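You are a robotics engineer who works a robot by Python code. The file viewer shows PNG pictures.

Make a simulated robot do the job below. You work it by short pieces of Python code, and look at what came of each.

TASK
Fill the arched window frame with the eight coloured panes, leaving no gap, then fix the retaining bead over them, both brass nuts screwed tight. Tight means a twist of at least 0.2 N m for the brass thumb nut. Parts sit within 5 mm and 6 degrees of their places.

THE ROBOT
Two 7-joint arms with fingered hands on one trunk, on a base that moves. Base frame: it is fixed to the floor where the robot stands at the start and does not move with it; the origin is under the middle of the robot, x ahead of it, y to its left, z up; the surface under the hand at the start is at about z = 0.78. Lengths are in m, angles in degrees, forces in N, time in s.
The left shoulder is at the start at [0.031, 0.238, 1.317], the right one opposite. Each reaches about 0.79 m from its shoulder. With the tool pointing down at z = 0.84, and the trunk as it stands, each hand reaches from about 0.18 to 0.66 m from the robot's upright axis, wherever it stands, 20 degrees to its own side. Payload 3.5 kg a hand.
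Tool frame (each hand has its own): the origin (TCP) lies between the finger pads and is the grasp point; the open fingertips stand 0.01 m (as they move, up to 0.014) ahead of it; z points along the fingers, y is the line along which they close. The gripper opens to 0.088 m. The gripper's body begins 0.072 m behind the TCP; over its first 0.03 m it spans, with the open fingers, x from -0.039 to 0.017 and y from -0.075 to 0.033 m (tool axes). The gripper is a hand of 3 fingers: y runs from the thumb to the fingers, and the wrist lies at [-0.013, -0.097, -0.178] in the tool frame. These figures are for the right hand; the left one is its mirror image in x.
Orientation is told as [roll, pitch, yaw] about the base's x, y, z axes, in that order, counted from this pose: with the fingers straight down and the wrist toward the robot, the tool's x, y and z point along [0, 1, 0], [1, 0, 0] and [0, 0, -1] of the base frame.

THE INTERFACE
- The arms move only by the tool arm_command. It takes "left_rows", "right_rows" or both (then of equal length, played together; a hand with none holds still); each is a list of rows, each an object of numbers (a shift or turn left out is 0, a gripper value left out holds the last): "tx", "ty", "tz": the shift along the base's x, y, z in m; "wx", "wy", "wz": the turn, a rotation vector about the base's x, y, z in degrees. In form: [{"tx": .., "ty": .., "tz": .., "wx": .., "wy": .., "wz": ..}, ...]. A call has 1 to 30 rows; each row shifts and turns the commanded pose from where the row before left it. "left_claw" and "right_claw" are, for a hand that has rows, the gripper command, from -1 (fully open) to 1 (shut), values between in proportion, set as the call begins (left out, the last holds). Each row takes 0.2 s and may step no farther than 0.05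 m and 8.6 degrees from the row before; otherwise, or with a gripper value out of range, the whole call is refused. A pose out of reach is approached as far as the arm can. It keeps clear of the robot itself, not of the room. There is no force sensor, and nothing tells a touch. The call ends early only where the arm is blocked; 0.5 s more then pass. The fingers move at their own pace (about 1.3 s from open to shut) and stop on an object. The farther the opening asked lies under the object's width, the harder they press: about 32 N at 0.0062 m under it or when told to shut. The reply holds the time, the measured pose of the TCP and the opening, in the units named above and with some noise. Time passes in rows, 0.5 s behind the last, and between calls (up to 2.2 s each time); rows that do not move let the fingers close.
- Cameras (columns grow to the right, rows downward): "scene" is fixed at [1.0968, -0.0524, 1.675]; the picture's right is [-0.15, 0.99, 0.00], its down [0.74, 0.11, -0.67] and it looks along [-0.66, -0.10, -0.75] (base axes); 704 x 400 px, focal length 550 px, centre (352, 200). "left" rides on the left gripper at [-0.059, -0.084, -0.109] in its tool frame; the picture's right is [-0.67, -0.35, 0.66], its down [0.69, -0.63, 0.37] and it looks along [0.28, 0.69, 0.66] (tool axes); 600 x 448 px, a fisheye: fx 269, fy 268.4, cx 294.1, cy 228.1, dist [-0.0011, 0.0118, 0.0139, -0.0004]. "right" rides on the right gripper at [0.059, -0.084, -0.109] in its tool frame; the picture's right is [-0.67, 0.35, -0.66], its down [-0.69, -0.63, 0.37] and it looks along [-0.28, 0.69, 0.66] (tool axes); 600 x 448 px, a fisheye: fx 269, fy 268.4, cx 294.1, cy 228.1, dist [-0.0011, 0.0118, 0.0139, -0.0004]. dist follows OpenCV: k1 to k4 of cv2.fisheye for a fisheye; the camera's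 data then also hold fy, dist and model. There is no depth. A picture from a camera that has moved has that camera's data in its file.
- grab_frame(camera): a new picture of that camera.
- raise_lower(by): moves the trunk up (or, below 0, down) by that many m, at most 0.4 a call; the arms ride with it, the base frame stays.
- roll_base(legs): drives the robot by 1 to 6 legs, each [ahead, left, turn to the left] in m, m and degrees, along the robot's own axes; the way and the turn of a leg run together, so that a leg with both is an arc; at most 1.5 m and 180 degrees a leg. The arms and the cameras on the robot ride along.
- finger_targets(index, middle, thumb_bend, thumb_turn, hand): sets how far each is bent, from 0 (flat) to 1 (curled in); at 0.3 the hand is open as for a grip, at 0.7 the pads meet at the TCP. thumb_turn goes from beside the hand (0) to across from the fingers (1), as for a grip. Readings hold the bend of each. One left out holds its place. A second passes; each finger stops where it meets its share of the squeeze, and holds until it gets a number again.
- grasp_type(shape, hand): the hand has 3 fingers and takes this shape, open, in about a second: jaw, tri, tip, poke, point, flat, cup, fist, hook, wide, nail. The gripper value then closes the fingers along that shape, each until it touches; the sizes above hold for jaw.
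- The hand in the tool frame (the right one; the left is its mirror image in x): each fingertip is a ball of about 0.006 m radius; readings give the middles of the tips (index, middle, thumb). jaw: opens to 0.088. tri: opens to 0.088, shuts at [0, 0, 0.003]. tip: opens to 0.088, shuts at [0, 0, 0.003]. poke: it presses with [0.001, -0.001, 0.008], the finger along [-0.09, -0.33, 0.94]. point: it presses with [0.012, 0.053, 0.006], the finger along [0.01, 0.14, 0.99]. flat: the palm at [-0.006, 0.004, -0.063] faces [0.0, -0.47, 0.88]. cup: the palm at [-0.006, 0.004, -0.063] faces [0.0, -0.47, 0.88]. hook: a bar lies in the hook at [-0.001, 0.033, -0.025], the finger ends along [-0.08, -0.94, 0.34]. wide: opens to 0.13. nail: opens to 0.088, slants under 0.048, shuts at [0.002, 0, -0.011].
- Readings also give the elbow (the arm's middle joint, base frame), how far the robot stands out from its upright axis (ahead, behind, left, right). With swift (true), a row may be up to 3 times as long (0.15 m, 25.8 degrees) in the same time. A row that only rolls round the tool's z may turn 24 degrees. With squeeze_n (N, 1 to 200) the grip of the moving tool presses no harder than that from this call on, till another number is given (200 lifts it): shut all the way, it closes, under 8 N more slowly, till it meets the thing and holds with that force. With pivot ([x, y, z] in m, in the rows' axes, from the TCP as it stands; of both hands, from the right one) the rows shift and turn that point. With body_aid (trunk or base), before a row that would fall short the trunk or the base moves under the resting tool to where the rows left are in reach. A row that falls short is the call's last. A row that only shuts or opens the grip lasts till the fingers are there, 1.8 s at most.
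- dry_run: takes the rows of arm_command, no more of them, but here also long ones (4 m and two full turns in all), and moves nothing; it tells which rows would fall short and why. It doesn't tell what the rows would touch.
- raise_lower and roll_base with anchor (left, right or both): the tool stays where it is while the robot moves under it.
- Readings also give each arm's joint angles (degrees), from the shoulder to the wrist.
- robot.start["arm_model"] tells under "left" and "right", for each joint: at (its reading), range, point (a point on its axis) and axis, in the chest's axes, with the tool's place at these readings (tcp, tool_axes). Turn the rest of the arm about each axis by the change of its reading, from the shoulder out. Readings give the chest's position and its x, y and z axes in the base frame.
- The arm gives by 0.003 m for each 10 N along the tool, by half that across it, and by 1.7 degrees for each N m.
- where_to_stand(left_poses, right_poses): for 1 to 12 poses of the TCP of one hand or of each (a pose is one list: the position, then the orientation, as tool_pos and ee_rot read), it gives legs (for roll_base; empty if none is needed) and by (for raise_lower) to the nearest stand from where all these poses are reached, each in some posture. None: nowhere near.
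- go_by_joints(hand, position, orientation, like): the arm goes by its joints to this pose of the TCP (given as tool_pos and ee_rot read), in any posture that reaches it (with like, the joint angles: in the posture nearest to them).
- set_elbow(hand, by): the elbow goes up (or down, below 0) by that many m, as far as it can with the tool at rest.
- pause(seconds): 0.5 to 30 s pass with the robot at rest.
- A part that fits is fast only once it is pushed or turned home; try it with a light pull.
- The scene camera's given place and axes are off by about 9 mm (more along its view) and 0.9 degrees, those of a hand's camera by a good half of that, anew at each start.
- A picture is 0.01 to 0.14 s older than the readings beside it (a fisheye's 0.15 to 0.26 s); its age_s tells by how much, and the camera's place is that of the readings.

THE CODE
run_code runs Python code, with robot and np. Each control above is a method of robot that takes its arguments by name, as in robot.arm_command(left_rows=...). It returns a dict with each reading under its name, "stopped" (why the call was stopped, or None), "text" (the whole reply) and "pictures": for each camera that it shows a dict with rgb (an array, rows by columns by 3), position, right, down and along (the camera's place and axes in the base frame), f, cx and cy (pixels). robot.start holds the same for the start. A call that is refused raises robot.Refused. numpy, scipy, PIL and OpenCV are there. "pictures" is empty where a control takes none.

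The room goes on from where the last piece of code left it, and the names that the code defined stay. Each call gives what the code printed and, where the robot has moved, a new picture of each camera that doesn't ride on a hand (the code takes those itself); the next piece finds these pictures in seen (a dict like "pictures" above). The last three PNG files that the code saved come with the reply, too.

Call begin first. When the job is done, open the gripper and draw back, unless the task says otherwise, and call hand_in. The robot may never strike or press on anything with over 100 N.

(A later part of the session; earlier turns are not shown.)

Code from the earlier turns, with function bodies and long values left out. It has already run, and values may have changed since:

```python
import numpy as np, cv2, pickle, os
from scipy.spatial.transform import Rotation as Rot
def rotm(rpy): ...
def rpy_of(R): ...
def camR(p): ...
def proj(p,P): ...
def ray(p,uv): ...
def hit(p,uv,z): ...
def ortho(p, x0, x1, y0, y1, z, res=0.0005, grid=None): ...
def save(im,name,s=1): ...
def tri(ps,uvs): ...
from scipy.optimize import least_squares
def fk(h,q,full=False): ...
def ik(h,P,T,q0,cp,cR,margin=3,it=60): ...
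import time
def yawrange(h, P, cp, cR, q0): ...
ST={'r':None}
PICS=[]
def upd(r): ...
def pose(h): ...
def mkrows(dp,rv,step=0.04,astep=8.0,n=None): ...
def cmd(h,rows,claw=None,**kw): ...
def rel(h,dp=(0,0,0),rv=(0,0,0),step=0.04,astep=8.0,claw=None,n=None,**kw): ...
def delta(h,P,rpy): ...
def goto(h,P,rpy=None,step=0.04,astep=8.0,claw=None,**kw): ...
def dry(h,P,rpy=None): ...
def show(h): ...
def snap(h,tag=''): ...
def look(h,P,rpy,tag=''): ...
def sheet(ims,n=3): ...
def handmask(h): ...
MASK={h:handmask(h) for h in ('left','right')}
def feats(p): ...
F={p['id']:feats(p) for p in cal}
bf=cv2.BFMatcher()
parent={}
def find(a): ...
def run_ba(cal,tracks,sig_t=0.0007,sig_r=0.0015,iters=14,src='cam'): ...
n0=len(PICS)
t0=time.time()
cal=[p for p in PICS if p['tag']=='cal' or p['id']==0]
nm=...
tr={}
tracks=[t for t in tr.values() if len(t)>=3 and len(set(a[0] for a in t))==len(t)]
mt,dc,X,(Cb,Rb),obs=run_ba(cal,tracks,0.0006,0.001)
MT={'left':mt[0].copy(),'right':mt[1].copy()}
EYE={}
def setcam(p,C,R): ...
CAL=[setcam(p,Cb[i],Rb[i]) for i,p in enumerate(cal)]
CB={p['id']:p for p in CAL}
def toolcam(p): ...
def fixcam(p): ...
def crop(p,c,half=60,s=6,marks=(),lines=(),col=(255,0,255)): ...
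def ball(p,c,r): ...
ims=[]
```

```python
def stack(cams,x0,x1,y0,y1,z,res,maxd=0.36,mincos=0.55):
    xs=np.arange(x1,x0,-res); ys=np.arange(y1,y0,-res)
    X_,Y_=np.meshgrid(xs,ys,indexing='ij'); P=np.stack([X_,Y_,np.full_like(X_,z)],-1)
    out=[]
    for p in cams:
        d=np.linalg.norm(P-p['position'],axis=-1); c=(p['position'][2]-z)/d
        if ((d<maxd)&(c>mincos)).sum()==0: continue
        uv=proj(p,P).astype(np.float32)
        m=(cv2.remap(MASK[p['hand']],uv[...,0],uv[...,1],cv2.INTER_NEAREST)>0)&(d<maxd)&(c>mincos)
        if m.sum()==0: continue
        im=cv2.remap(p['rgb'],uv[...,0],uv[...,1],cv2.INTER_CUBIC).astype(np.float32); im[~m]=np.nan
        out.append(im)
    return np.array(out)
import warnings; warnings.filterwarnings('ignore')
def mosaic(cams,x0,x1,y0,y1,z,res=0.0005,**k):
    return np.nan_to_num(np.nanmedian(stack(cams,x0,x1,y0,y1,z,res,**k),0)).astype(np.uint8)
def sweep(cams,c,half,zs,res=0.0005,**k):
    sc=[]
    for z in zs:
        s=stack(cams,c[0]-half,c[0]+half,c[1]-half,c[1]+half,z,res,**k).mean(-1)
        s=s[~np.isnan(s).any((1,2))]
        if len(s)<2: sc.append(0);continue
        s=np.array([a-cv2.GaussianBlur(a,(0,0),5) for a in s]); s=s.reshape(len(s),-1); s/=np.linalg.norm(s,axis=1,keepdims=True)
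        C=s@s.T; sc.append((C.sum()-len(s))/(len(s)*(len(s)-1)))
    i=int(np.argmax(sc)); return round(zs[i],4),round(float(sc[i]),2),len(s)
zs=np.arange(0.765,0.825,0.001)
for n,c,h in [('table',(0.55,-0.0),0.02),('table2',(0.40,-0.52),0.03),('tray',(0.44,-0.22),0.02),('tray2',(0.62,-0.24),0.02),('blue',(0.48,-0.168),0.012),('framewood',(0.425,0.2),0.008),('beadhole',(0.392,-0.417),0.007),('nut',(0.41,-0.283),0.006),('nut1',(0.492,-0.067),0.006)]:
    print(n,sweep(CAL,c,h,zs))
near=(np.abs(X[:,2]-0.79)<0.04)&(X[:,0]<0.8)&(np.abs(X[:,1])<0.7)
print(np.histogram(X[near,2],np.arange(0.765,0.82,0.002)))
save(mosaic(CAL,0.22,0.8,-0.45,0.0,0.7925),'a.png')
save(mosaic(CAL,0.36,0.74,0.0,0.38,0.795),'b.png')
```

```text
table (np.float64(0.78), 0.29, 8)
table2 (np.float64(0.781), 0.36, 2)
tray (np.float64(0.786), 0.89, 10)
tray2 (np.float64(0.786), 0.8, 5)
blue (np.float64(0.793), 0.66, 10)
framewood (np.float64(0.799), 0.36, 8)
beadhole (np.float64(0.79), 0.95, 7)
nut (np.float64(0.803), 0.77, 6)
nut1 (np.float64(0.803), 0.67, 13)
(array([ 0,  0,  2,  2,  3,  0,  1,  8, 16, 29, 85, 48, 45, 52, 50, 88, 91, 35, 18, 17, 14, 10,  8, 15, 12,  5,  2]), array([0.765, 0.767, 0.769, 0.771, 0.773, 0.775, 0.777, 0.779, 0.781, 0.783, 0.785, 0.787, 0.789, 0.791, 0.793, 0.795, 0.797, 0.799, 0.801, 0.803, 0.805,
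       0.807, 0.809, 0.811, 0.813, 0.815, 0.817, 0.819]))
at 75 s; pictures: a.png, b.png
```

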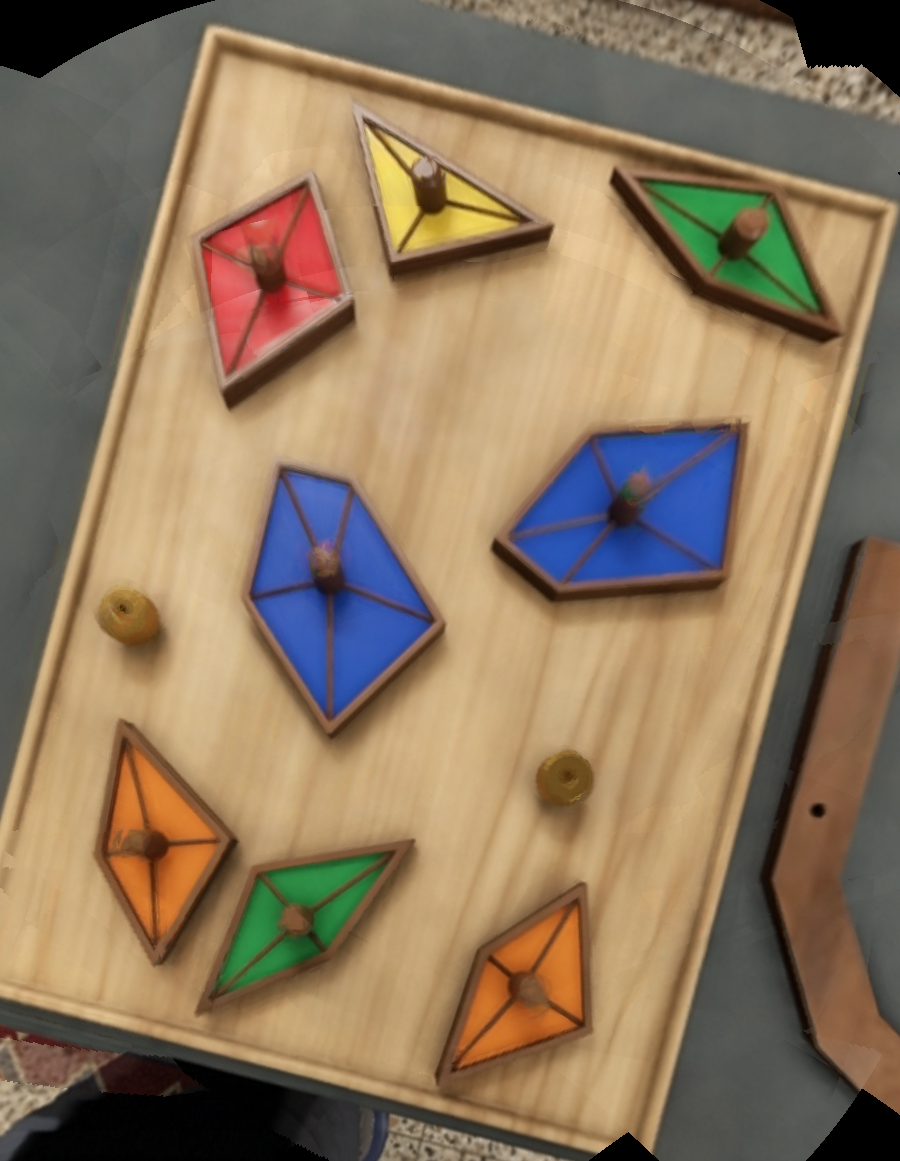

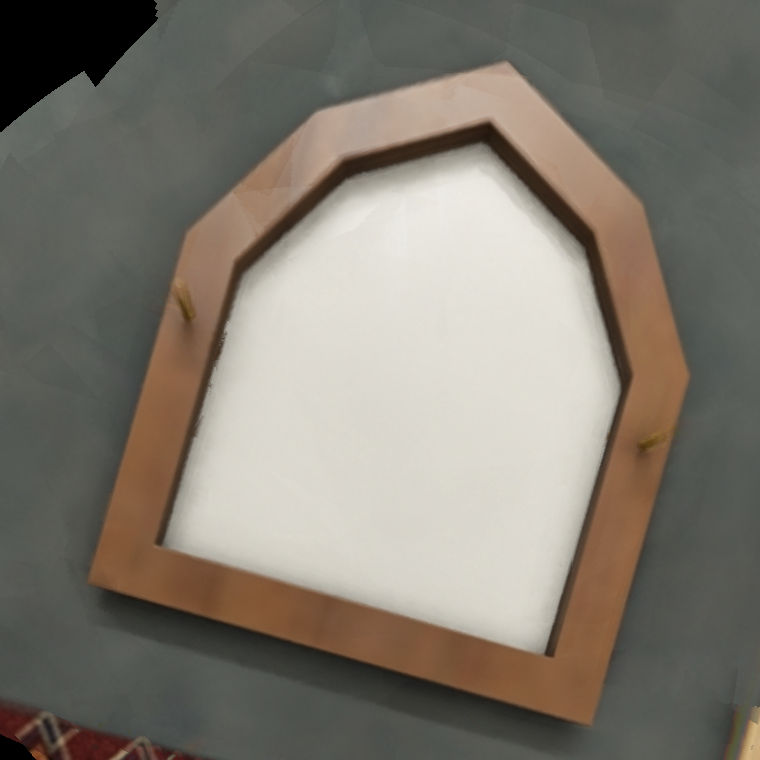

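```python
from scipy.ndimage import map_coordinates
def samp(p,uv):
    if 'f32' not in p: p['f32']=p['rgb'].astype(np.float32)
    sh=uv.shape[:-1]; u=uv.reshape(-1,2).astype(np.float32)
    n=len(u); W=1000; pad=(-n)%W; u=np.vstack([u,np.zeros((pad,2),np.float32)]).reshape(-1,W,2)
    return cv2.remap(p['f32'],u[...,0],u[...,1],cv2.INTER_CUBIC).reshape(-1,3)[:n].reshape(*sh,3)
def inmask(p,uv,mask=None):
    m=MASK[p['hand']] if mask is None else mask
    u=np.round(uv).astype(int); ok=(u[...,0]>=0)&(u[...,0]<600)&(u[...,1]>=0)&(u[...,1]<448)
    return ok&(m[np.clip(u[...,1],0,447),np.clip(u[...,0],0,599)]>0)
def edge_obs(p,A,B,sr=3.0,sp_=0.004,trim=0.004,thr=6,mask=None,grp=5):
    # returns fractions t along AB, found pixel, normal, strength
    L=np.linalg.norm(B-A); n=max(2,int((L-2*trim)/sp_)); t=np.linspace(trim/L,1-trim/L,n)
    P=A+t[:,None]*(B-A); uv=proj(p,P); tg=proj(p,P+1e-4*(B-A)/L)-uv; tg/=np.linalg.norm(tg,axis=1,keepdims=True); nr=np.stack([-tg[:,1],tg[:,0]],1)
    s=np.arange(-sr-0.75,sr+0.76,0.25); al=np.linspace(-2,2,grp)
    S=samp(p,uv[:,None,None,:]+s[None,:,None,None]*nr[:,None,None,:]+al[None,None,:,None]*tg[:,None,None,:]).mean(2)
    G=np.linalg.norm(S[:,4:]-S[:,:-4],axis=-1); s2=s[2:-2]
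    pk=np.zeros_like(G,bool); pk[:,1:-1]=(G[:,1:-1]>=G[:,2:])&(G[:,1:-1]>=G[:,:-2])
    sc=G*pk*np.exp(-0.5*(s2/(0.7*sr))**2); k=sc.argmax(1); ar=np.arange(n); k=np.clip(k,1,len(s2)-2)
    g0,g1,g2=G[ar,k-1],G[ar,k],G[ar,k+1]; off=s2[k]+0.25*np.clip(0.5*(g0-g2)/np.minimum(g0-2*g1+g2,-1e-6),-1,1)
    ok=inmask(p,uv,mask)&(g1>thr)&pk[ar,k]
    return t[ok],(uv+off[:,None]*nr)[ok],nr[ok],g1[ok]
def fit_model(cams,segf,x0,srs=(4,3,2,1.5),maxd=0.36,mincos=0.5,prior=None,mask=None,vis=None,verbose=False,**kw):
    x=np.array(x0,float)
    for sr in srs:
        S=segf(x); O=[]
        for p in cams:
            si=[];tt=[];uu=[];nn=[];ww=[]
            for j,(A,B) in enumerate(S):
                m=(A+B)/2; d=np.linalg.norm(m-p['position'])
                if d>maxd or (p['position'][2]-m[2])/d<mincos: continue
                if vis is not None and not vis(p,j,A,B): continue
                t,u,n,g=edge_obs(p,A,B,sr,mask=mask,**kw); si.append(np.full(len(t),j));tt.append(t);uu.append(u);nn.append(n);ww.append(np.minimum(g/30,1))
            if si and sum(map(len,si)): O.append((p,np.concatenate(si),np.concatenate(tt),np.concatenate(uu),np.concatenate(nn),np.concatenate(ww)))
        def f(x):
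            S=segf(x); r=[((proj(p,S[si,0]+t[:,None]*(S[si,1]-S[si,0]))-u)*n).sum(1)*np.sqrt(w) for p,si,t,u,n,w in O]
            if prior is not None: r.append(prior(x))
            return np.concatenate(r)
        sol=least_squares(f,x,loss='cauchy',f_scale=max(0.4,sr/4),x_scale='jac',max_nfev=25); x=sol.x
    return x,float(np.median(np.abs(sol.fun))),len(sol.fun)
def polysegs(V,z):
    V=np.c_[V,np.full(len(V),z)]; return np.stack([V,np.roll(V,-1,0)],1)
px=lambda L,x1,y1,res=0.0005: np.array([(x1-r*res,y1-c*res) for c,r in L])
init={'red':[(314,172),(355,298),(222,390),(191,240)],'yel':[(354,102),(554,227),(388,262)],'g1':[(612,166),(783,178),(843,330),(697,278)],
'b1':[(279,463),(355,480),(445,626),(329,736),(243,598)],'b2':[(592,428),(748,420),(727,577),(558,590),(495,537)],
'o1':[(122,719),(237,839),(157,965),(96,852)],'g2':[(415,840),(330,961),(197,1013),(253,870)],'o2':[(585,881),(592,1031),(438,1088),(479,950)]}
PN={}
for k,L in init.items():
    V=px(L,0.8,0.0)
    c=np.mean([p['position'] for p in CAL if np.linalg.norm(p['position']-[*V.mean(0),0.79])<0.36 and p['hand']=='right'],0)
    V=V+(c[:2]-V)*(0.0035/(c[2]-0.7925))
    x,e,n=fit_model(CAL,lambda x:polysegs(x[1:].reshape(-1,2),x[0]),np.r_[0.796,V.ravel()],srs=(2.5,2,1.5,1.5))
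    V=x[1:].reshape(-1,2); PN[k]=V
    d=np.roll(V,-1,0)-V; a=np.degrees(np.arctan2(d[:,1],d[:,0])); ang=180-(np.roll(a,1)-a)%360
    print(k,'z',round(x[0],4),e,n,'sides',np.round(np.linalg.norm(d,axis=1)*1000,1),'ang',np.round(ang,1))
def draw(im,V,x1,y1,res=0.0005,col=(255,0,255),closed=True):
    pts=np.stack([(y1-V[:,1])/res,(x1-V[:,0])/res],1); cv2.polylines(im,[np.round(pts*16).astype(np.int32)],closed,col,1,cv2.LINE_AA,4)
im=mosaic(CAL,0.22,0.8,-0.45,0.0,0.796,0.0004)
for V in PN.values(): draw(im,V,0.8,0.0,0.0004,(0,255,255))
save(im,'a.png')
save(mosaic(CAL,0.36,0.74,0.0,0.38,0.7995),'b.png')
save(mosaic(CAL,0.18,0.58,-0.72,-0.36,0.790,maxd=0.45,mincos=0.4),'c.png')
```

```text
red z 0.7972 0.10353619639535924 392 sides [65.8 78.  75.7 68.3] ang [ 77.2 108.4  66.  108.4]
yel z 0.7972 0.1313700689423103 226 sides [109.8  77.9  77.6] ang [45.2 44.9 89.9]
g1 z 0.7964 0.06901719310511545 170 sides [81.7 79.7 71.7 73.3] ang [ 45.1 119.8  46.3 148.8]
b1 z 0.7973 0.1634964831442959 905 sides [35.1 83.4 80.7 74.7 70.8] ang [ 89.9 138.5  98.5  78.7 134.4]
b2 z 0.7978 0.131419447344933 820 sides [72.3 79.6 84.  42.7 76.3] ang [138.6  79.3 101.8 135.1  85.2]
o1 z 0.7977 0.19747042634171327 468 sides [79.8 73.3 64.6 62.8] ang [ 55.9 103.5  59.2 141.4]
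g2 z 0.7976 0.14830544856224945 490 sides [72.5 70.6 77.9 80.7] ang [ 45.4 147.6  47.  120. ]
o2 z 0.7978 0.1681226743193142 317 sides [73.7 81.3 70.2 62.1] ang [ 59.4 107.   52.7 141. ]
at 75 s; pictures: a.png, b.png, c.png
```

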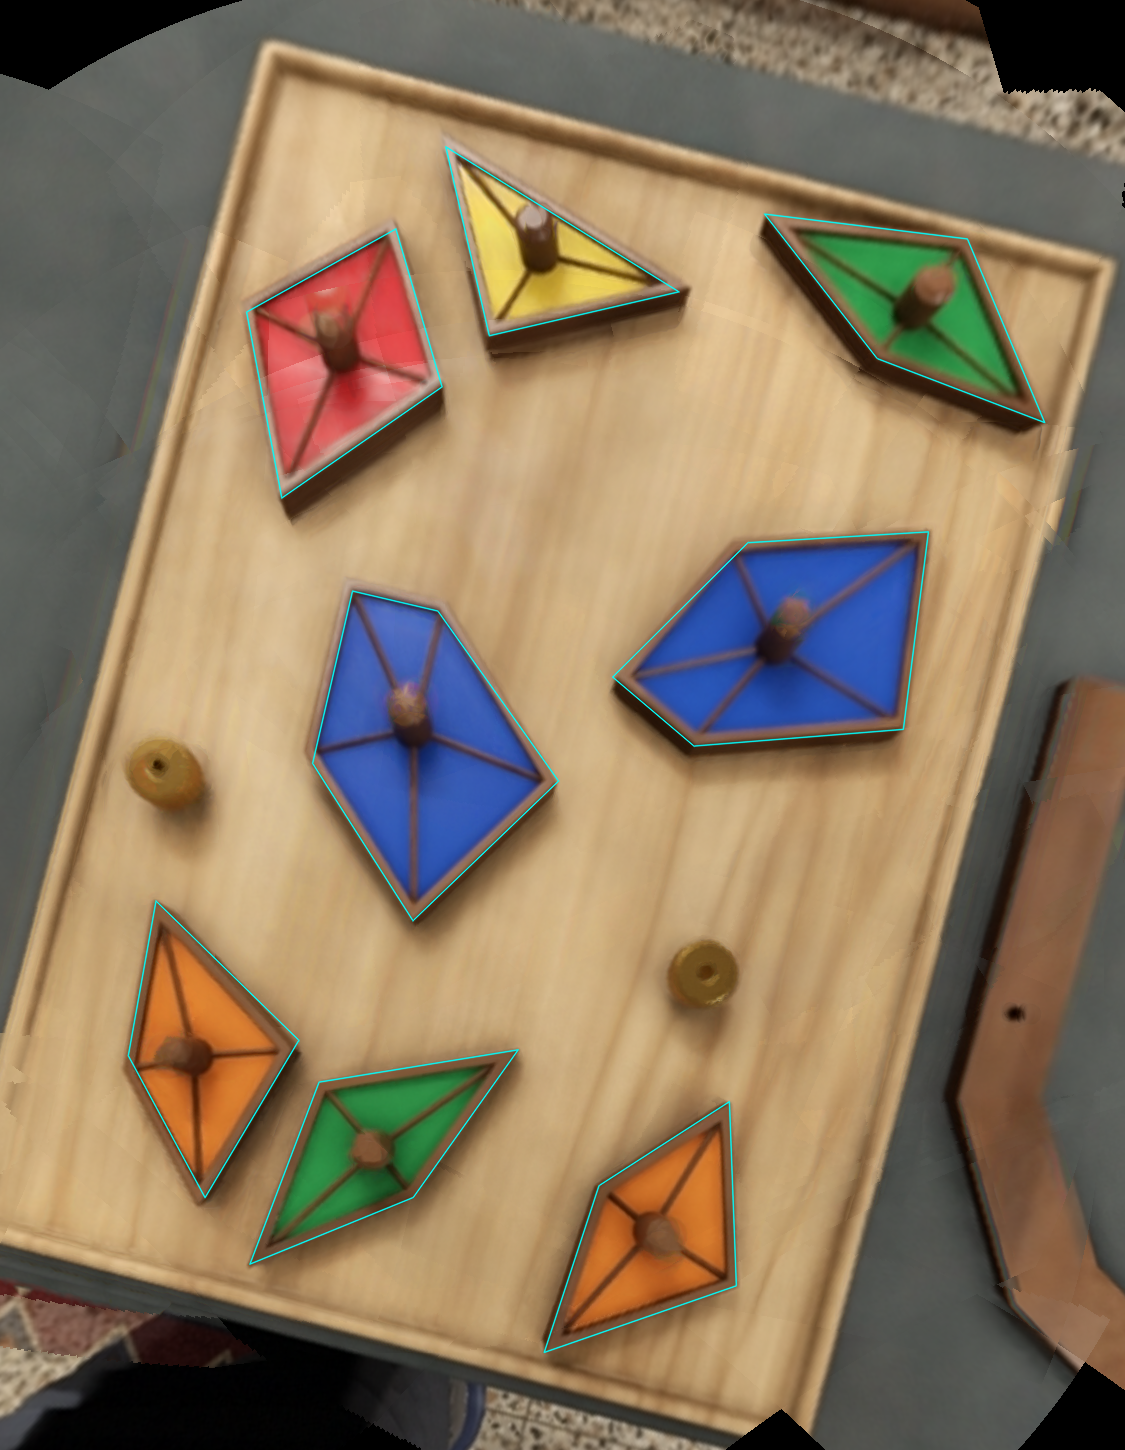

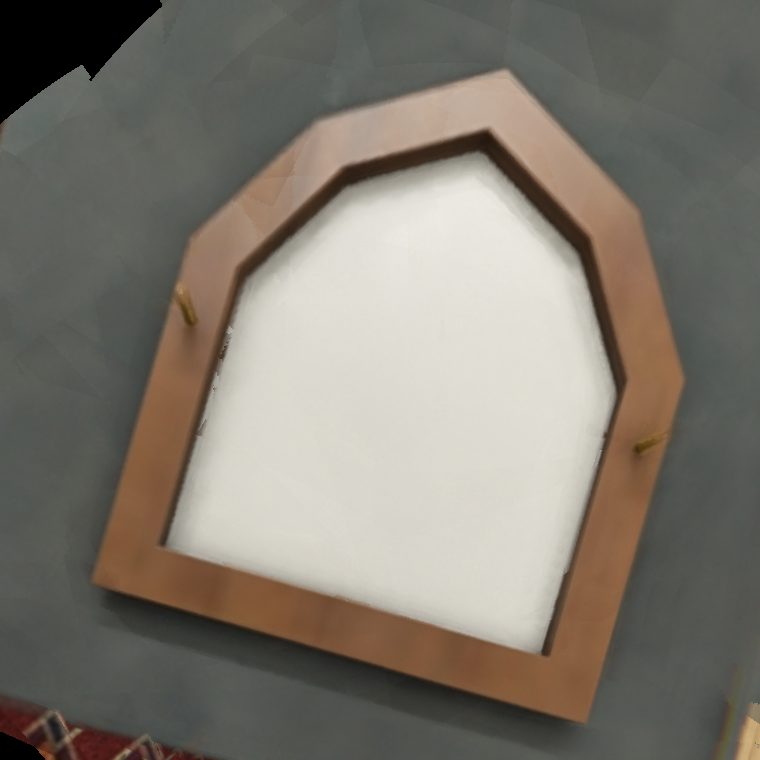

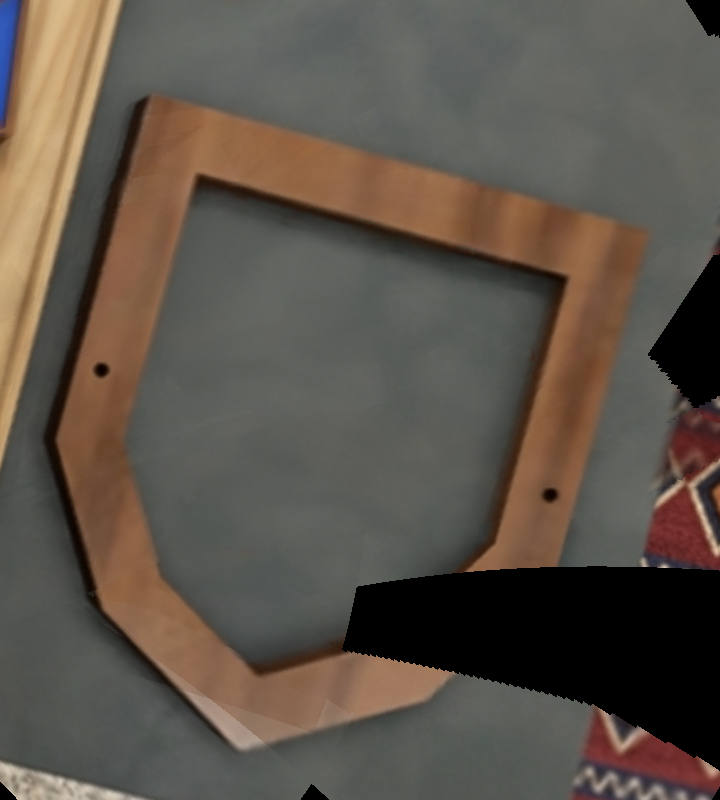

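```python
def R2(a): a=np.radians(a); return np.array([[np.cos(a),-np.sin(a)],[np.sin(a),np.cos(a)]])
def offset(V,w):
    # inward offset by w (scalar or per edge)
    d=np.roll(V,-1,0)-V; A=0.5*np.sum(V[:,0]*np.roll(V[:,1],-1)-V[:,1]*np.roll(V[:,0],-1))
    n=np.stack([-d[:,1],d[:,0]],1)/np.linalg.norm(d,axis=1,keepdims=True)*np.sign(A); c=(n*V).sum(1)+w
    return np.array([np.linalg.solve([n[i-1],n[i]],[c[i-1],c[i]]) for i in range(len(V))])
def archpoly(w,h1,w2,h2,h3):
    return np.array([(0,w),(h1,w),(h2,w2),(h3,0),(h2,-w2),(h1,-w),(0,-w)])
Vi=px([(160,545),(238,268),(342,168),(487,128),(590,238),(626,380),(549,656)],0.74,0.38)
o=(Vi[0]+Vi[-1])/2; a=np.degrees(np.arctan2(*(Vi[3]-o)[::-1])); loc=(Vi-o)@R2(a); print(o,a,loc)
def fseg(x):
    V=archpoly(*x[4:9])@R2(x[2]).T+x[:2]
    return np.vstack([polysegs(V,x[3]),polysegs(offset(V,-x[9]),x[3])])
x,e,n=fit_model(CAL,fseg,[*o,a,0.7995,loc[0,1],loc[1,0],loc[2,1],loc[2,0],loc[3,0],0.027],srs=(3,2,1.5,1.5)); FR=x; print('frame',x,e,n)
# floor
def fseg2(y): return polysegs(archpoly(*FR[4:9])@R2(FR[2]).T+FR[:2],y[0])
def visin(p,j,A,B):
    d=B-A; n=np.array([d[1],-d[0]]); n/=np.linalg.norm(n); return (p['position'][:2]-A[:2])@n>0.08
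print('floor',fit_model(CAL,fseg2,[0.787],srs=(5,3,2),vis=visin))
Vi=px([(567,277),(495,543),(400,632),(258,673),(160,575),(125,440),(198,175)],0.58,-0.36)
o=(Vi[0]+Vi[-1])/2; a=np.degrees(np.arctan2(*(Vi[3]-o)[::-1])); loc=(Vi-o)@R2(a); print(o,a,loc)
x,e,n=fit_model(CAL,fseg,[*o,a,0.790,abs(loc[0,1]),loc[1,0],abs(loc[4,1]),loc[4,0],loc[3,0],0.032],srs=(3,2,1.5,1.5),maxd=0.45,mincos=0.4); BD=x; print('bead',x,e,n)
init2={'red':[(394,220),(443,388),(281,499),(244,304)],'yel':[(443,135),(688,289),(488,337)],'g1':[(765,213),(969,238),(1046,423),(877,358)],
'b1':[(350,581),(443,603),(558,782),(413,921),(305,752)],'b2':[(746,542),(930,530),(904,730),(694,746),(613,678)],
'o1':[(155,898),(300,1041),(203,1208),(124,1060)],'g2':[(519,1049),(414,1198),(248,1266),(318,1081)],'o2':[(731,1101),(738,1287),(544,1354),(598,1185)]}
for k,L in init2.items():
    V=px(L,0.8,0.0,0.0004)
    def sg(x):
        V=x[2:].reshape(-1,2); return np.vstack([polysegs(V,x[0]),polysegs(offset(V,x[1]),x[0])])
    x,e,n=fit_model(CAL,sg,np.r_[0.7977,0.0035,V.ravel()],srs=(2,1.5,1.2,1.2),maxd=0.33,prior=lambda x:np.array([(x[1]-0.0035)*1e4]))
    V=x[2:].reshape(-1,2); PN[k]=V
    d=np.roll(V,-1,0)-V; a=np.degrees(np.arctan2(d[:,1],d[:,0])); ang=180-(np.roll(a,1)-a)%360
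    print(k,'z',x[:2],round(e,2),n,'sides',np.round(np.linalg.norm(d,axis=1)*1000,1),'ang',np.round(ang,1))
im=mosaic(CAL,0.22,0.8,-0.45,0.0,0.7977,0.0004)
for V in PN.values(): draw(im,V,0.8,0.0,0.0004,(0,255,255))
save(im,'a.png')
```

```text
[0.4397 0.2027] -15.664733025721816 [[ 0.0005  0.1011]
 [ 0.1443  0.101 ]
 [ 0.2065  0.0644]
 [ 0.2454 -0.    ]
 [ 0.2063 -0.0644]
 [ 0.1428 -0.1009]
 [-0.0005 -0.1011]]
frame [  0.4391   0.2035 -15.8687   0.797    0.1029   0.146    0.0645   0.21     0.2483   0.027 ] 0.17384189217873514 4025
floor (array([0.7852]), 0.11790648732018254, 1163)
[ 0.467  -0.5513] 164.4362310898606 [[-0.0002  0.0957]
 [ 0.1376  0.0967]
 [ 0.1932  0.0629]
 [ 0.232  -0.    ]
 [ 0.198  -0.0604]
 [ 0.1376 -0.0953]
 [ 0.0002 -0.0957]]
bead [  0.4676  -0.551  164.5151   0.7904   0.0965   0.138    0.0605   0.1986   0.2344   0.0328] 0.12804840601056666 1553
red z [0.7974 0.0035] 0.21 478 sides [69.2 80.  79.9 68.8] ang [ 77.6 108.2  65.5 108.7]
yel z [0.7958 0.0038] 0.15 349 sides [118.3  83.6  83.6] ang [45.  45.  90.1]
g1 z [0.7963 0.0039] 0.11 258 sides [82.  80.2 72.1 73.5] ang [ 44.9 119.9  46.  149.2]
b1 z [0.798  0.0038] 0.14 1657 sides [41.9 83.8 79.7 79.8 71.2] ang [ 89.5 135.1 102.3  78.9 134.2]
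b2 z [0.798  0.0039] 0.13 1240 sides [72.8 79.7 83.9 42.6 76. ] ang [138.5  79.1 102.  135.   85.4]
o1 z [0.7975 0.0039] 0.19 833 sides [79.3 78.8 62.1 68.5] ang [ 57.  102.4  59.2 141.4]
g2 z [0.7977 0.0038] 0.15 848 sides [72.1 71.  78.3 80.7] ang [ 45.3 148.2  46.5 120. ]
o2 z [0.7977 0.004 ] 0.19 589 sides [73.7 81.2 69.8 62.3] ang [ 59.2 106.9  52.8 141.1]
at 75 s; pictures: a.png
```

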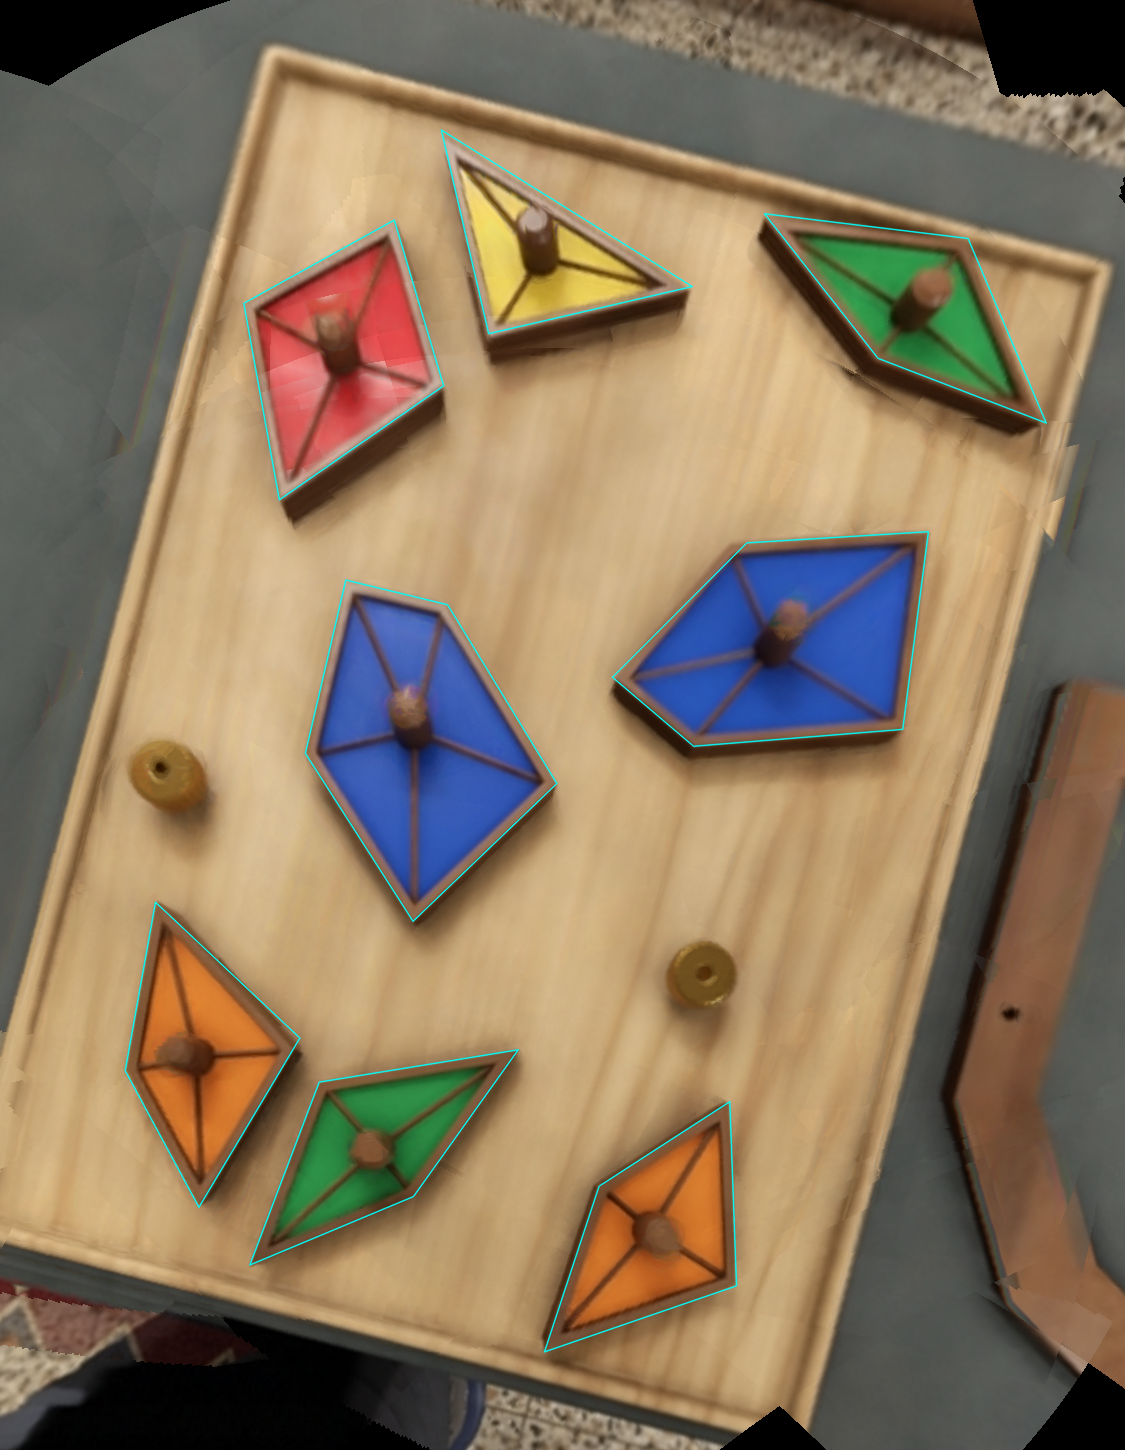

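```python
def bestviews(c,n=3,cams=None,half=0.06):
    out=[]
    for p in (cams or CAL):
        pts=np.array([[c[0]+a*half,c[1]+b*half,0.797] for a,b in [(0,0),(1,0),(-1,0),(0,1),(0,-1)]])
        if inmask(p,proj(p,pts)).sum()>=4: out.append((np.linalg.norm(p['position']-pts[0])**2/(p['position'][2]-0.797),p['id']))
    return [i for _,i in sorted(out)[:n]]
ims=[]
for k in ('b2','o1','b1','o2'):
    c=PN[k].mean(0)
    for i in bestviews(c):
        im=ortho(CB[i],c[0]-0.075,c[0]+0.0749,c[1]-0.075,c[1]+0.0749,0.7978,0.0003).copy()
        for v in PN[k]: cv2.circle(im,(int(round((c[1]+0.0749-v[1])/0.0003)),int(round((c[0]+0.0749-v[0])/0.0003))),2,(0,255,255),-1)
        ims.append(im)
save(sheet(ims[:6]),'a.png'); save(sheet(ims[6:]),'b.png')
def fsegfree(x):
    V=x[2:].reshape(-1,2); return np.vstack([polysegs(V,x[0]),polysegs(offset(V,-x[1]),x[0])])
V0=archpoly(*FR[4:9])@R2(FR[2]).T+FR[:2]
x,e,n=fit_model(CAL,fsegfree,np.r_[FR[3],FR[9],V0.ravel()],srs=(3,2,1.5,1.5)); print(x[:2],e,n); print((x[2:].reshape(-1,2)-FR[:2])@R2(FR[2]))
```

```text
[0.797 0.027] 0.17000118172990317 4029
[[-0.0001  0.103 ]
 [ 0.1464  0.1028]
 [ 0.2099  0.0645]
 [ 0.2483 -0.0002]
 [ 0.21   -0.0645]
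 [ 0.146  -0.1028]
 [ 0.     -0.103 ]]
at 75 s; pictures: a.png, b.png
```

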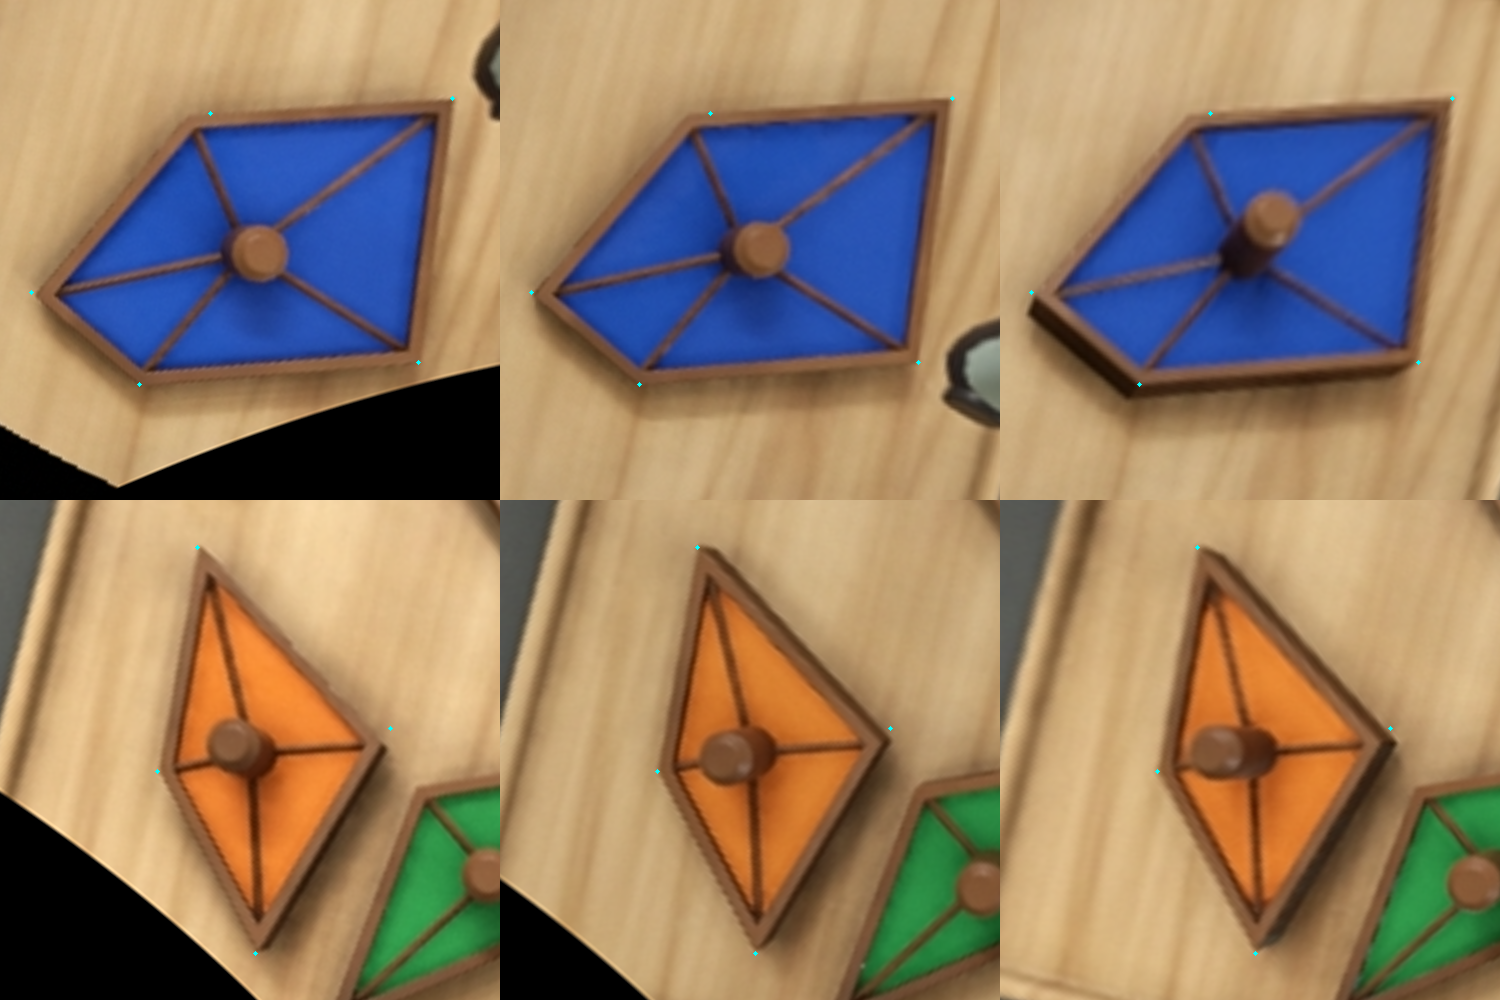

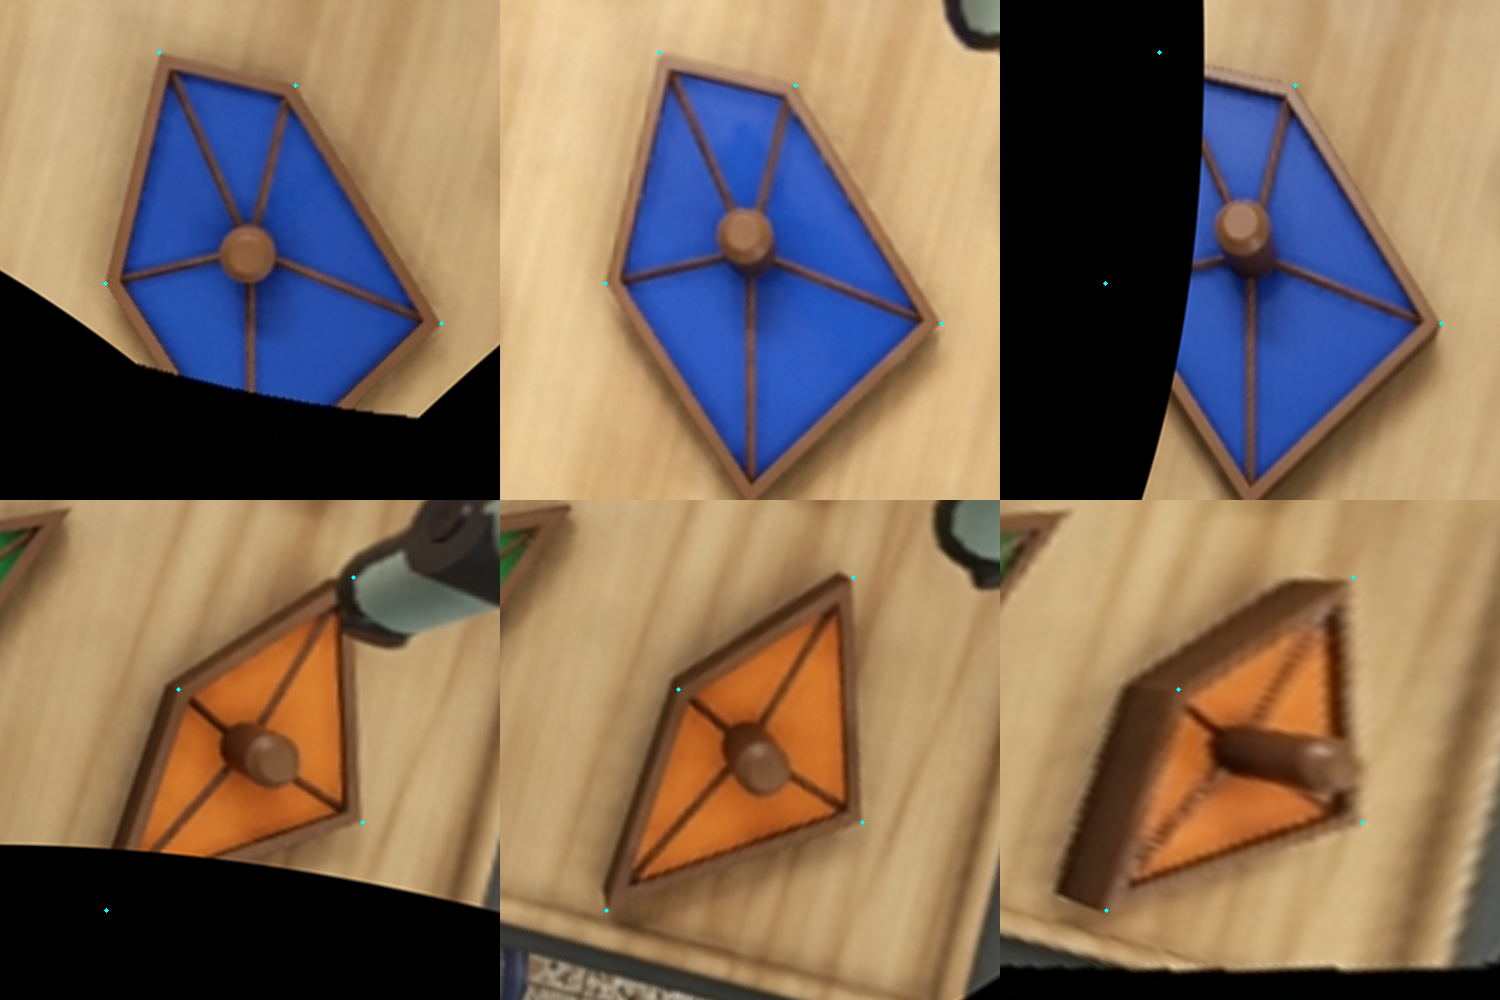

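```python
def layout(t):
    # t: w,hD,hE,hF,wF,hG,wB,hY,hM,wM,hT,gap
    w,hD,hE,hF,wF,hG,wB,hY,hM,wM,hT,g=t
    N=lambda s:dict(B=(0,s*wB),C=(0,s*w),D=(hD,s*w),E=(hE,s*w),F=(hF,s*wF),G=(hG,0),Y=(hY,0),M=(hM,s*wM),T=(hT,0))
    L,Rr=N(1),N(-1); g_=lambda n,s:np.array([n[c] for c in s],float)
    P={'red':np.array([L['T'],Rr['M'],L['Y'],L['M']]),'yel':np.array([Rr['B'],L['B'],L['Y']]),'g1':g_(L,'FMDE'),'g2':g_(Rr,'FEDM'),
       'b1':g_(Rr,'CBYMD'),'b2':g_(L,'DMYBC'),'o1':g_(Rr,'MTGF'),'o2':g_(L,'GTMF')}
    return P
t0_=np.array([0.1024,0.072,0.1455,0.209,0.064,0.247,0.060,0.060,0.128,0.044,0.183,0.0005])
def rigid(A,B):
    a=A-A.mean(0); b=B-B.mean(0); th=np.degrees(np.arctan2((a[:,0]*b[:,1]-a[:,1]*b[:,0]).sum(),(a*b).sum()))
    return th,np.abs(a@R2(th).T-b).max()
def area(V): return 0.5*np.sum(V[:,0]*np.roll(V[:,1],-1)-V[:,1]*np.roll(V[:,0],-1))
LAY=layout(t0_)
for k in PN:
    V=PN[k]; res_=[]
    for kk in LAY:
        if kk[0]!=k[0]: continue
        A=offset(LAY[kk],0.0005)
        if area(A)*area(V)<0: A=A[::-1]
        for s in range(len(A)):
            th,e=rigid(np.roll(A,s,0),V); res_.append((round(e*1000,1),kk,s,round(th,1),area(LAY[kk])*area(V)>0))
    print(k,sorted(res_)[:3])
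```

```text
red [(np.float64(0.3), 'red', 0, np.float64(-22.4), np.True_), (np.float64(6.2), 'red', 2, np.float64(157.6), np.True_), (np.float64(20.1), 'red', 3, np.float64(67.9), np.True_)]
yel [(np.float64(0.4), 'yel', 0, np.float64(148.0), np.True_), (np.float64(24.6), 'yel', 1, np.float64(24.4), np.True_), (np.float64(25.9), 'yel', 2, np.float64(-88.2), np.True_)]
g1 [(np.float64(0.4), 'g1', 0, np.float64(69.2), np.True_), (np.float64(1.2), 'g2', 2, np.float64(-142.6), np.True_), (np.float64(8.2), 'g1', 2, np.float64(-110.8), np.True_)]
b1 [(np.float64(0.3), 'b1', 0, np.float64(166.6), np.True_), (np.float64(13.9), 'b2', 2, np.float64(-165.7), np.True_), (np.float64(18.6), 'b2', 1, np.float64(-97.6), np.True_)]
b2 [(np.float64(5.0), 'b2', 0, np.float64(-41.4), np.True_), (np.float64(19.0), 'b1', 3, np.float64(-69.6), np.True_), (np.float64(20.5), 'b1', 1, np.float64(77.1), np.True_)]
o1 [(np.float64(3.4), 'o2', 2, np.float64(-150.4), np.True_), (np.float64(3.8), 'o1', 2, np.float64(-12.5), np.True_), (np.float64(14.3), 'o1', 0, np.float64(168.5), np.True_)]
g2 [(np.float64(0.9), 'g2', 0, np.float64(-67.0), np.True_), (np.float64(1.7), 'g1', 2, np.float64(144.8), np.True_), (np.float64(8.0), 'g2', 2, np.float64(113.0), np.True_)]
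o2 [(np.float64(0.5), 'o1', 2, np.float64(-57.1), np.True_), (np.float64(4.3), 'o2', 2, np.float64(164.9), np.True_), (np.float64(10.6), 'o2', 0, np.float64(-16.3), np.True_)]
at 75 s; pictures: none, as the robot has not moved
```

```python
SLOT=dict(red='red',yel='yel',g1='g1',g2='g2',b1='b1',b2='b2',o1='o2',o2='o1')
ang0=dict(red=-22.4,yel=148,g1=69.2,g2=-67,b1=166.6,b2=-41.4,o1=-150.4,o2=-57.1)
def centroid(V):
    W=np.roll(V,-1,0); c=V[:,0]*W[:,1]-V[:,1]*W[:,0]; return ((V+W)*c[:,None]).sum(0)/(3*c.sum())
KEYS=list(SLOT)
def shapes(t):
    L=layout(t); out={}
    for k in KEYS:
        V=offset(L[SLOT[k]],t[11]); c=centroid(V); out[k]=(V-c,c)
    return out
def allseg(x):
    sh=shapes(x[2:14]); S=[]
    for i,k in enumerate(KEYS):
        V=sh[k][0]@R2(x[16+3*i]).T+x[14+3*i:16+3*i]; S+=[polysegs(V,x[0]),polysegs(offset(V,x[1]),x[0])]
    return np.vstack(S)
x0=np.r_[0.7978,0.0038,t0_,np.concatenate([[*centroid(PN[k]),ang0[k]] for k in KEYS])]
t1=time.time()
x,e,n=fit_model(CAL,allseg,x0,srs=(2.5,2,1.5,1.2),maxd=0.3,mincos=0.6,sp_=0.008)
print(x[:14]*1000,e,n,time.time()-t1); TT=x[2:14].copy(); SH=shapes(TT); ZP=x[0]
POSE={k:x[14+3*i:17+3*i].copy() for i,k in enumerate(KEYS)}
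for k in KEYS: print(k,POSE[k],'slot',SH[k][1],'turn',round((FR[2]-POSE[k][2]+180)%360-180,1))
def circ(c,r,z,n=16):
    t=np.linspace(0,2*np.pi,n,endpoint=False); return polysegs(np.array(c)+r*np.c_[np.cos(t),np.sin(t)],z)
ims=[]
def cyl(c,r,z0,z1):
    t=np.linspace(0,2*np.pi,40); return [np.c_[c[0]+r*np.cos(t),c[1]+r*np.sin(t),np.full(40,z)] for z in (z0,z1)]
for k,i in [('b1',10),('b1',5),('red',19),('red',2),('o1',31),('g2',16)]:
    c=POSE[k][:2]; p=CB[i]; ims.append(crop(p,proj(p,[*c,0.805]),25,10,lines=cyl(c,0.007,0.798,0.816),col=(0,255,255)))
save(sheet(ims),'a.png')
for k in KEYS[:]:
    print(k,sweep(CAL,POSE[k][:2],0.008,np.arange(0.808,0.826,0.0005),0.0004))
```

```text
[797.7032   3.8713 101.9723  71.6862 144.8647 207.7863  64.1445 246.0226  59.7979  60.1136 127.834   44.1017 182.9072   0.466 ] 0.16046545316527971 2485 7.000216484069824
red [  0.6581  -0.1355 -22.3098] slot [ 0.1236 -0.    ] turn 6.4
yel [  0.6988  -0.2162 147.9879] slot [0.0201 0.    ] turn -163.9
g1 [ 0.6773 -0.3658 68.9416] slot [0.1376 0.0763] turn -84.8
g2 [  0.3421  -0.1488 -66.6645] slot [ 0.1376 -0.0763] turn 50.8
b1 [  0.5032  -0.1673 166.7713] slot [ 0.057  -0.0582] turn 177.4
b2 [  0.5435  -0.3153 -40.5669] slot [0.057  0.0582] turn 24.7
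o1 [   0.3785   -0.0791 -151.6518] slot [0.1913 0.0292] turn 135.8
o2 [  0.3059  -0.262  -56.9981] slot [ 0.1913 -0.0292] turn 41.1
red (np.float64(0.8145), 0.48, 5)
yel (np.float64(0.811), 0.56, 3)
g1 (np.float64(0.808), 0.87, 3)
g2 (np.float64(0.813), 0.55, 7)
b1 (np.float64(0.8135), 0.67, 12)
b2 (np.float64(0.8095), 0.54, 8)
o1 (np.float64(0.8095), 0.32, 6)
o2 (np.float64(0.811), 0.55, 5)
at 75 s; pictures: a.png
```

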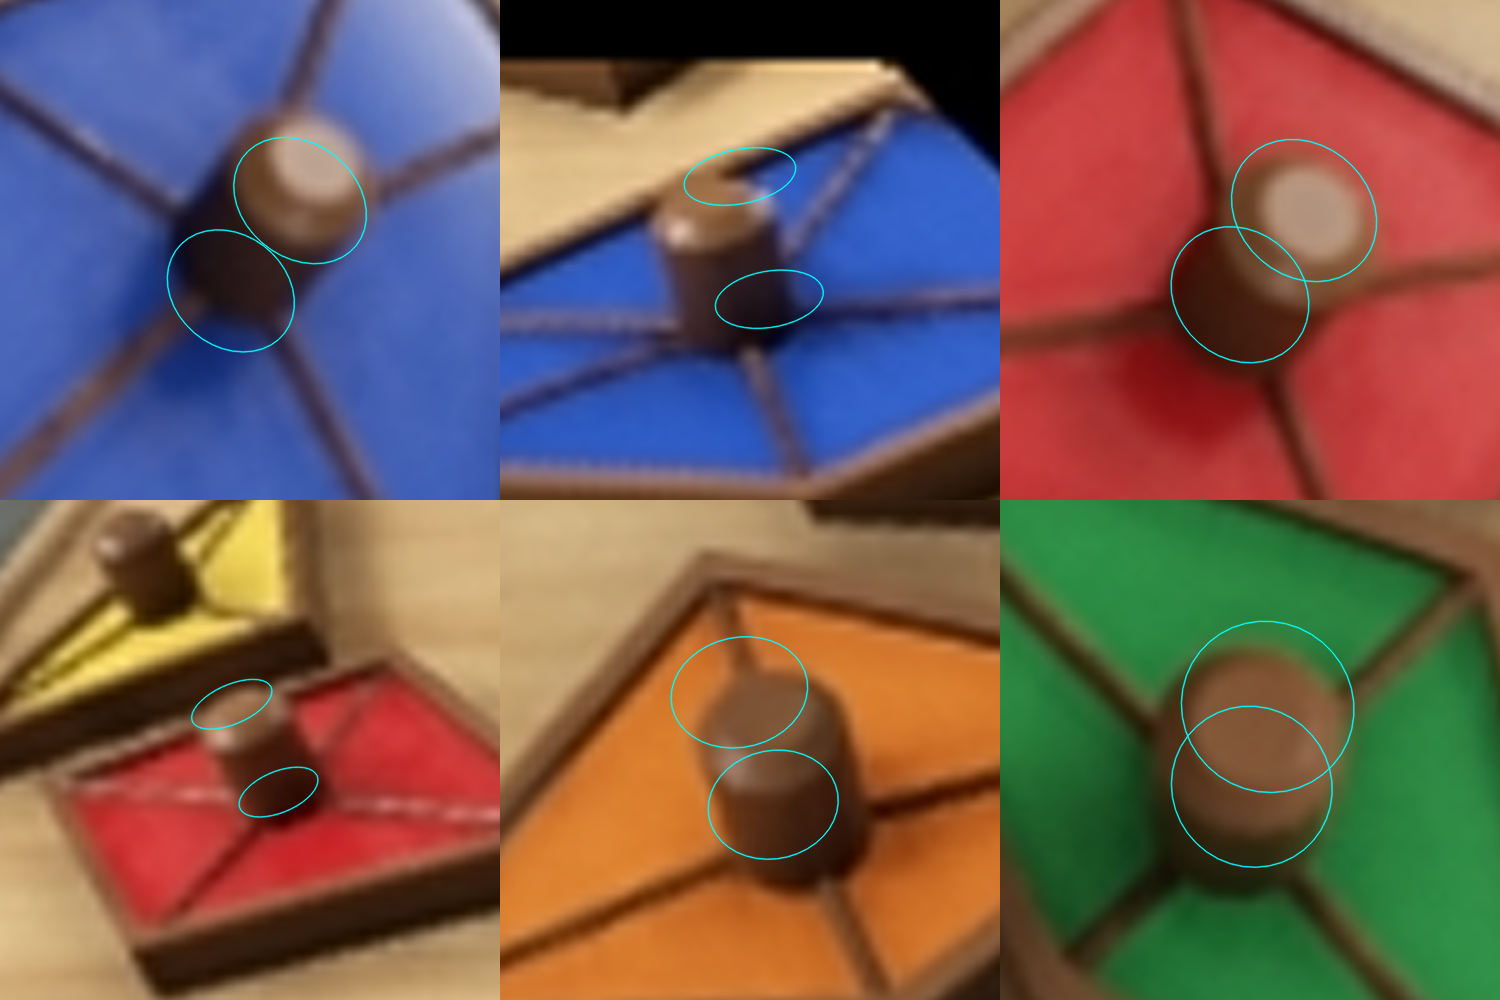

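```python
LAY=layout(TT)
# re-centre pane frames on the vertex mean (knob)
SHP={};SLOTC={};KP={}
for k in KEYS:
    V,c=SH[k]; m=LAY[SLOT[k]].mean(0)-c
    SHP[k]=V-m; SLOTC[k]=c+m; KP[k]=np.r_[POSE[k][:2]+R2(POSE[k][2])@m,POSE[k][2]]
ims=[]
for k,i in [('b1',10),('b1',5),('red',19),('red',2),('o1',31),('g2',16)]:
    c=KP[k][:2]; p=CB[i]; ims.append(crop(p,proj(p,[*c,0.805]),25,10,lines=cyl(c,0.0075,0.795,0.813)+cyl(c,0.005,0.816,0.816),col=(0,255,255)))
save(sheet(ims),'a.png')
NUT=[np.array([0.4895,-0.0655]),np.array([0.4105,-0.2805])]
ims=[]
for k,i in [(0,10),(0,5),(0,31),(1,10),(1,25),(1,16)]:
    c=NUT[k]; p=CB[i]; ims.append(crop(p,proj(p,[*c,0.797]),25,10,lines=cyl(c,0.012,0.793,0.803),col=(0,255,255)))
save(sheet(ims),'b.png')
f2w=lambda uv:np.asarray(uv)@R2(FR[2]).T+FR[:2]
STUD=[f2w([0.110,0.1164]),f2w([0.110,-0.1164])]
ims=[]
for k,i in [(0,2),(0,4),(0,8),(0,7),(1,2),(1,5),(1,7),(1,31)]:
    c=STUD[k]; p=CB[i]; ims.append(crop(p,proj(p,[*c,0.805]),25,9,lines=cyl(c,0.003,0.797,0.817),col=(0,255,255)))
save(sheet(ims,4),'c.png')
```

```text
at 75 s; pictures: a.png, b.png, c.png
```

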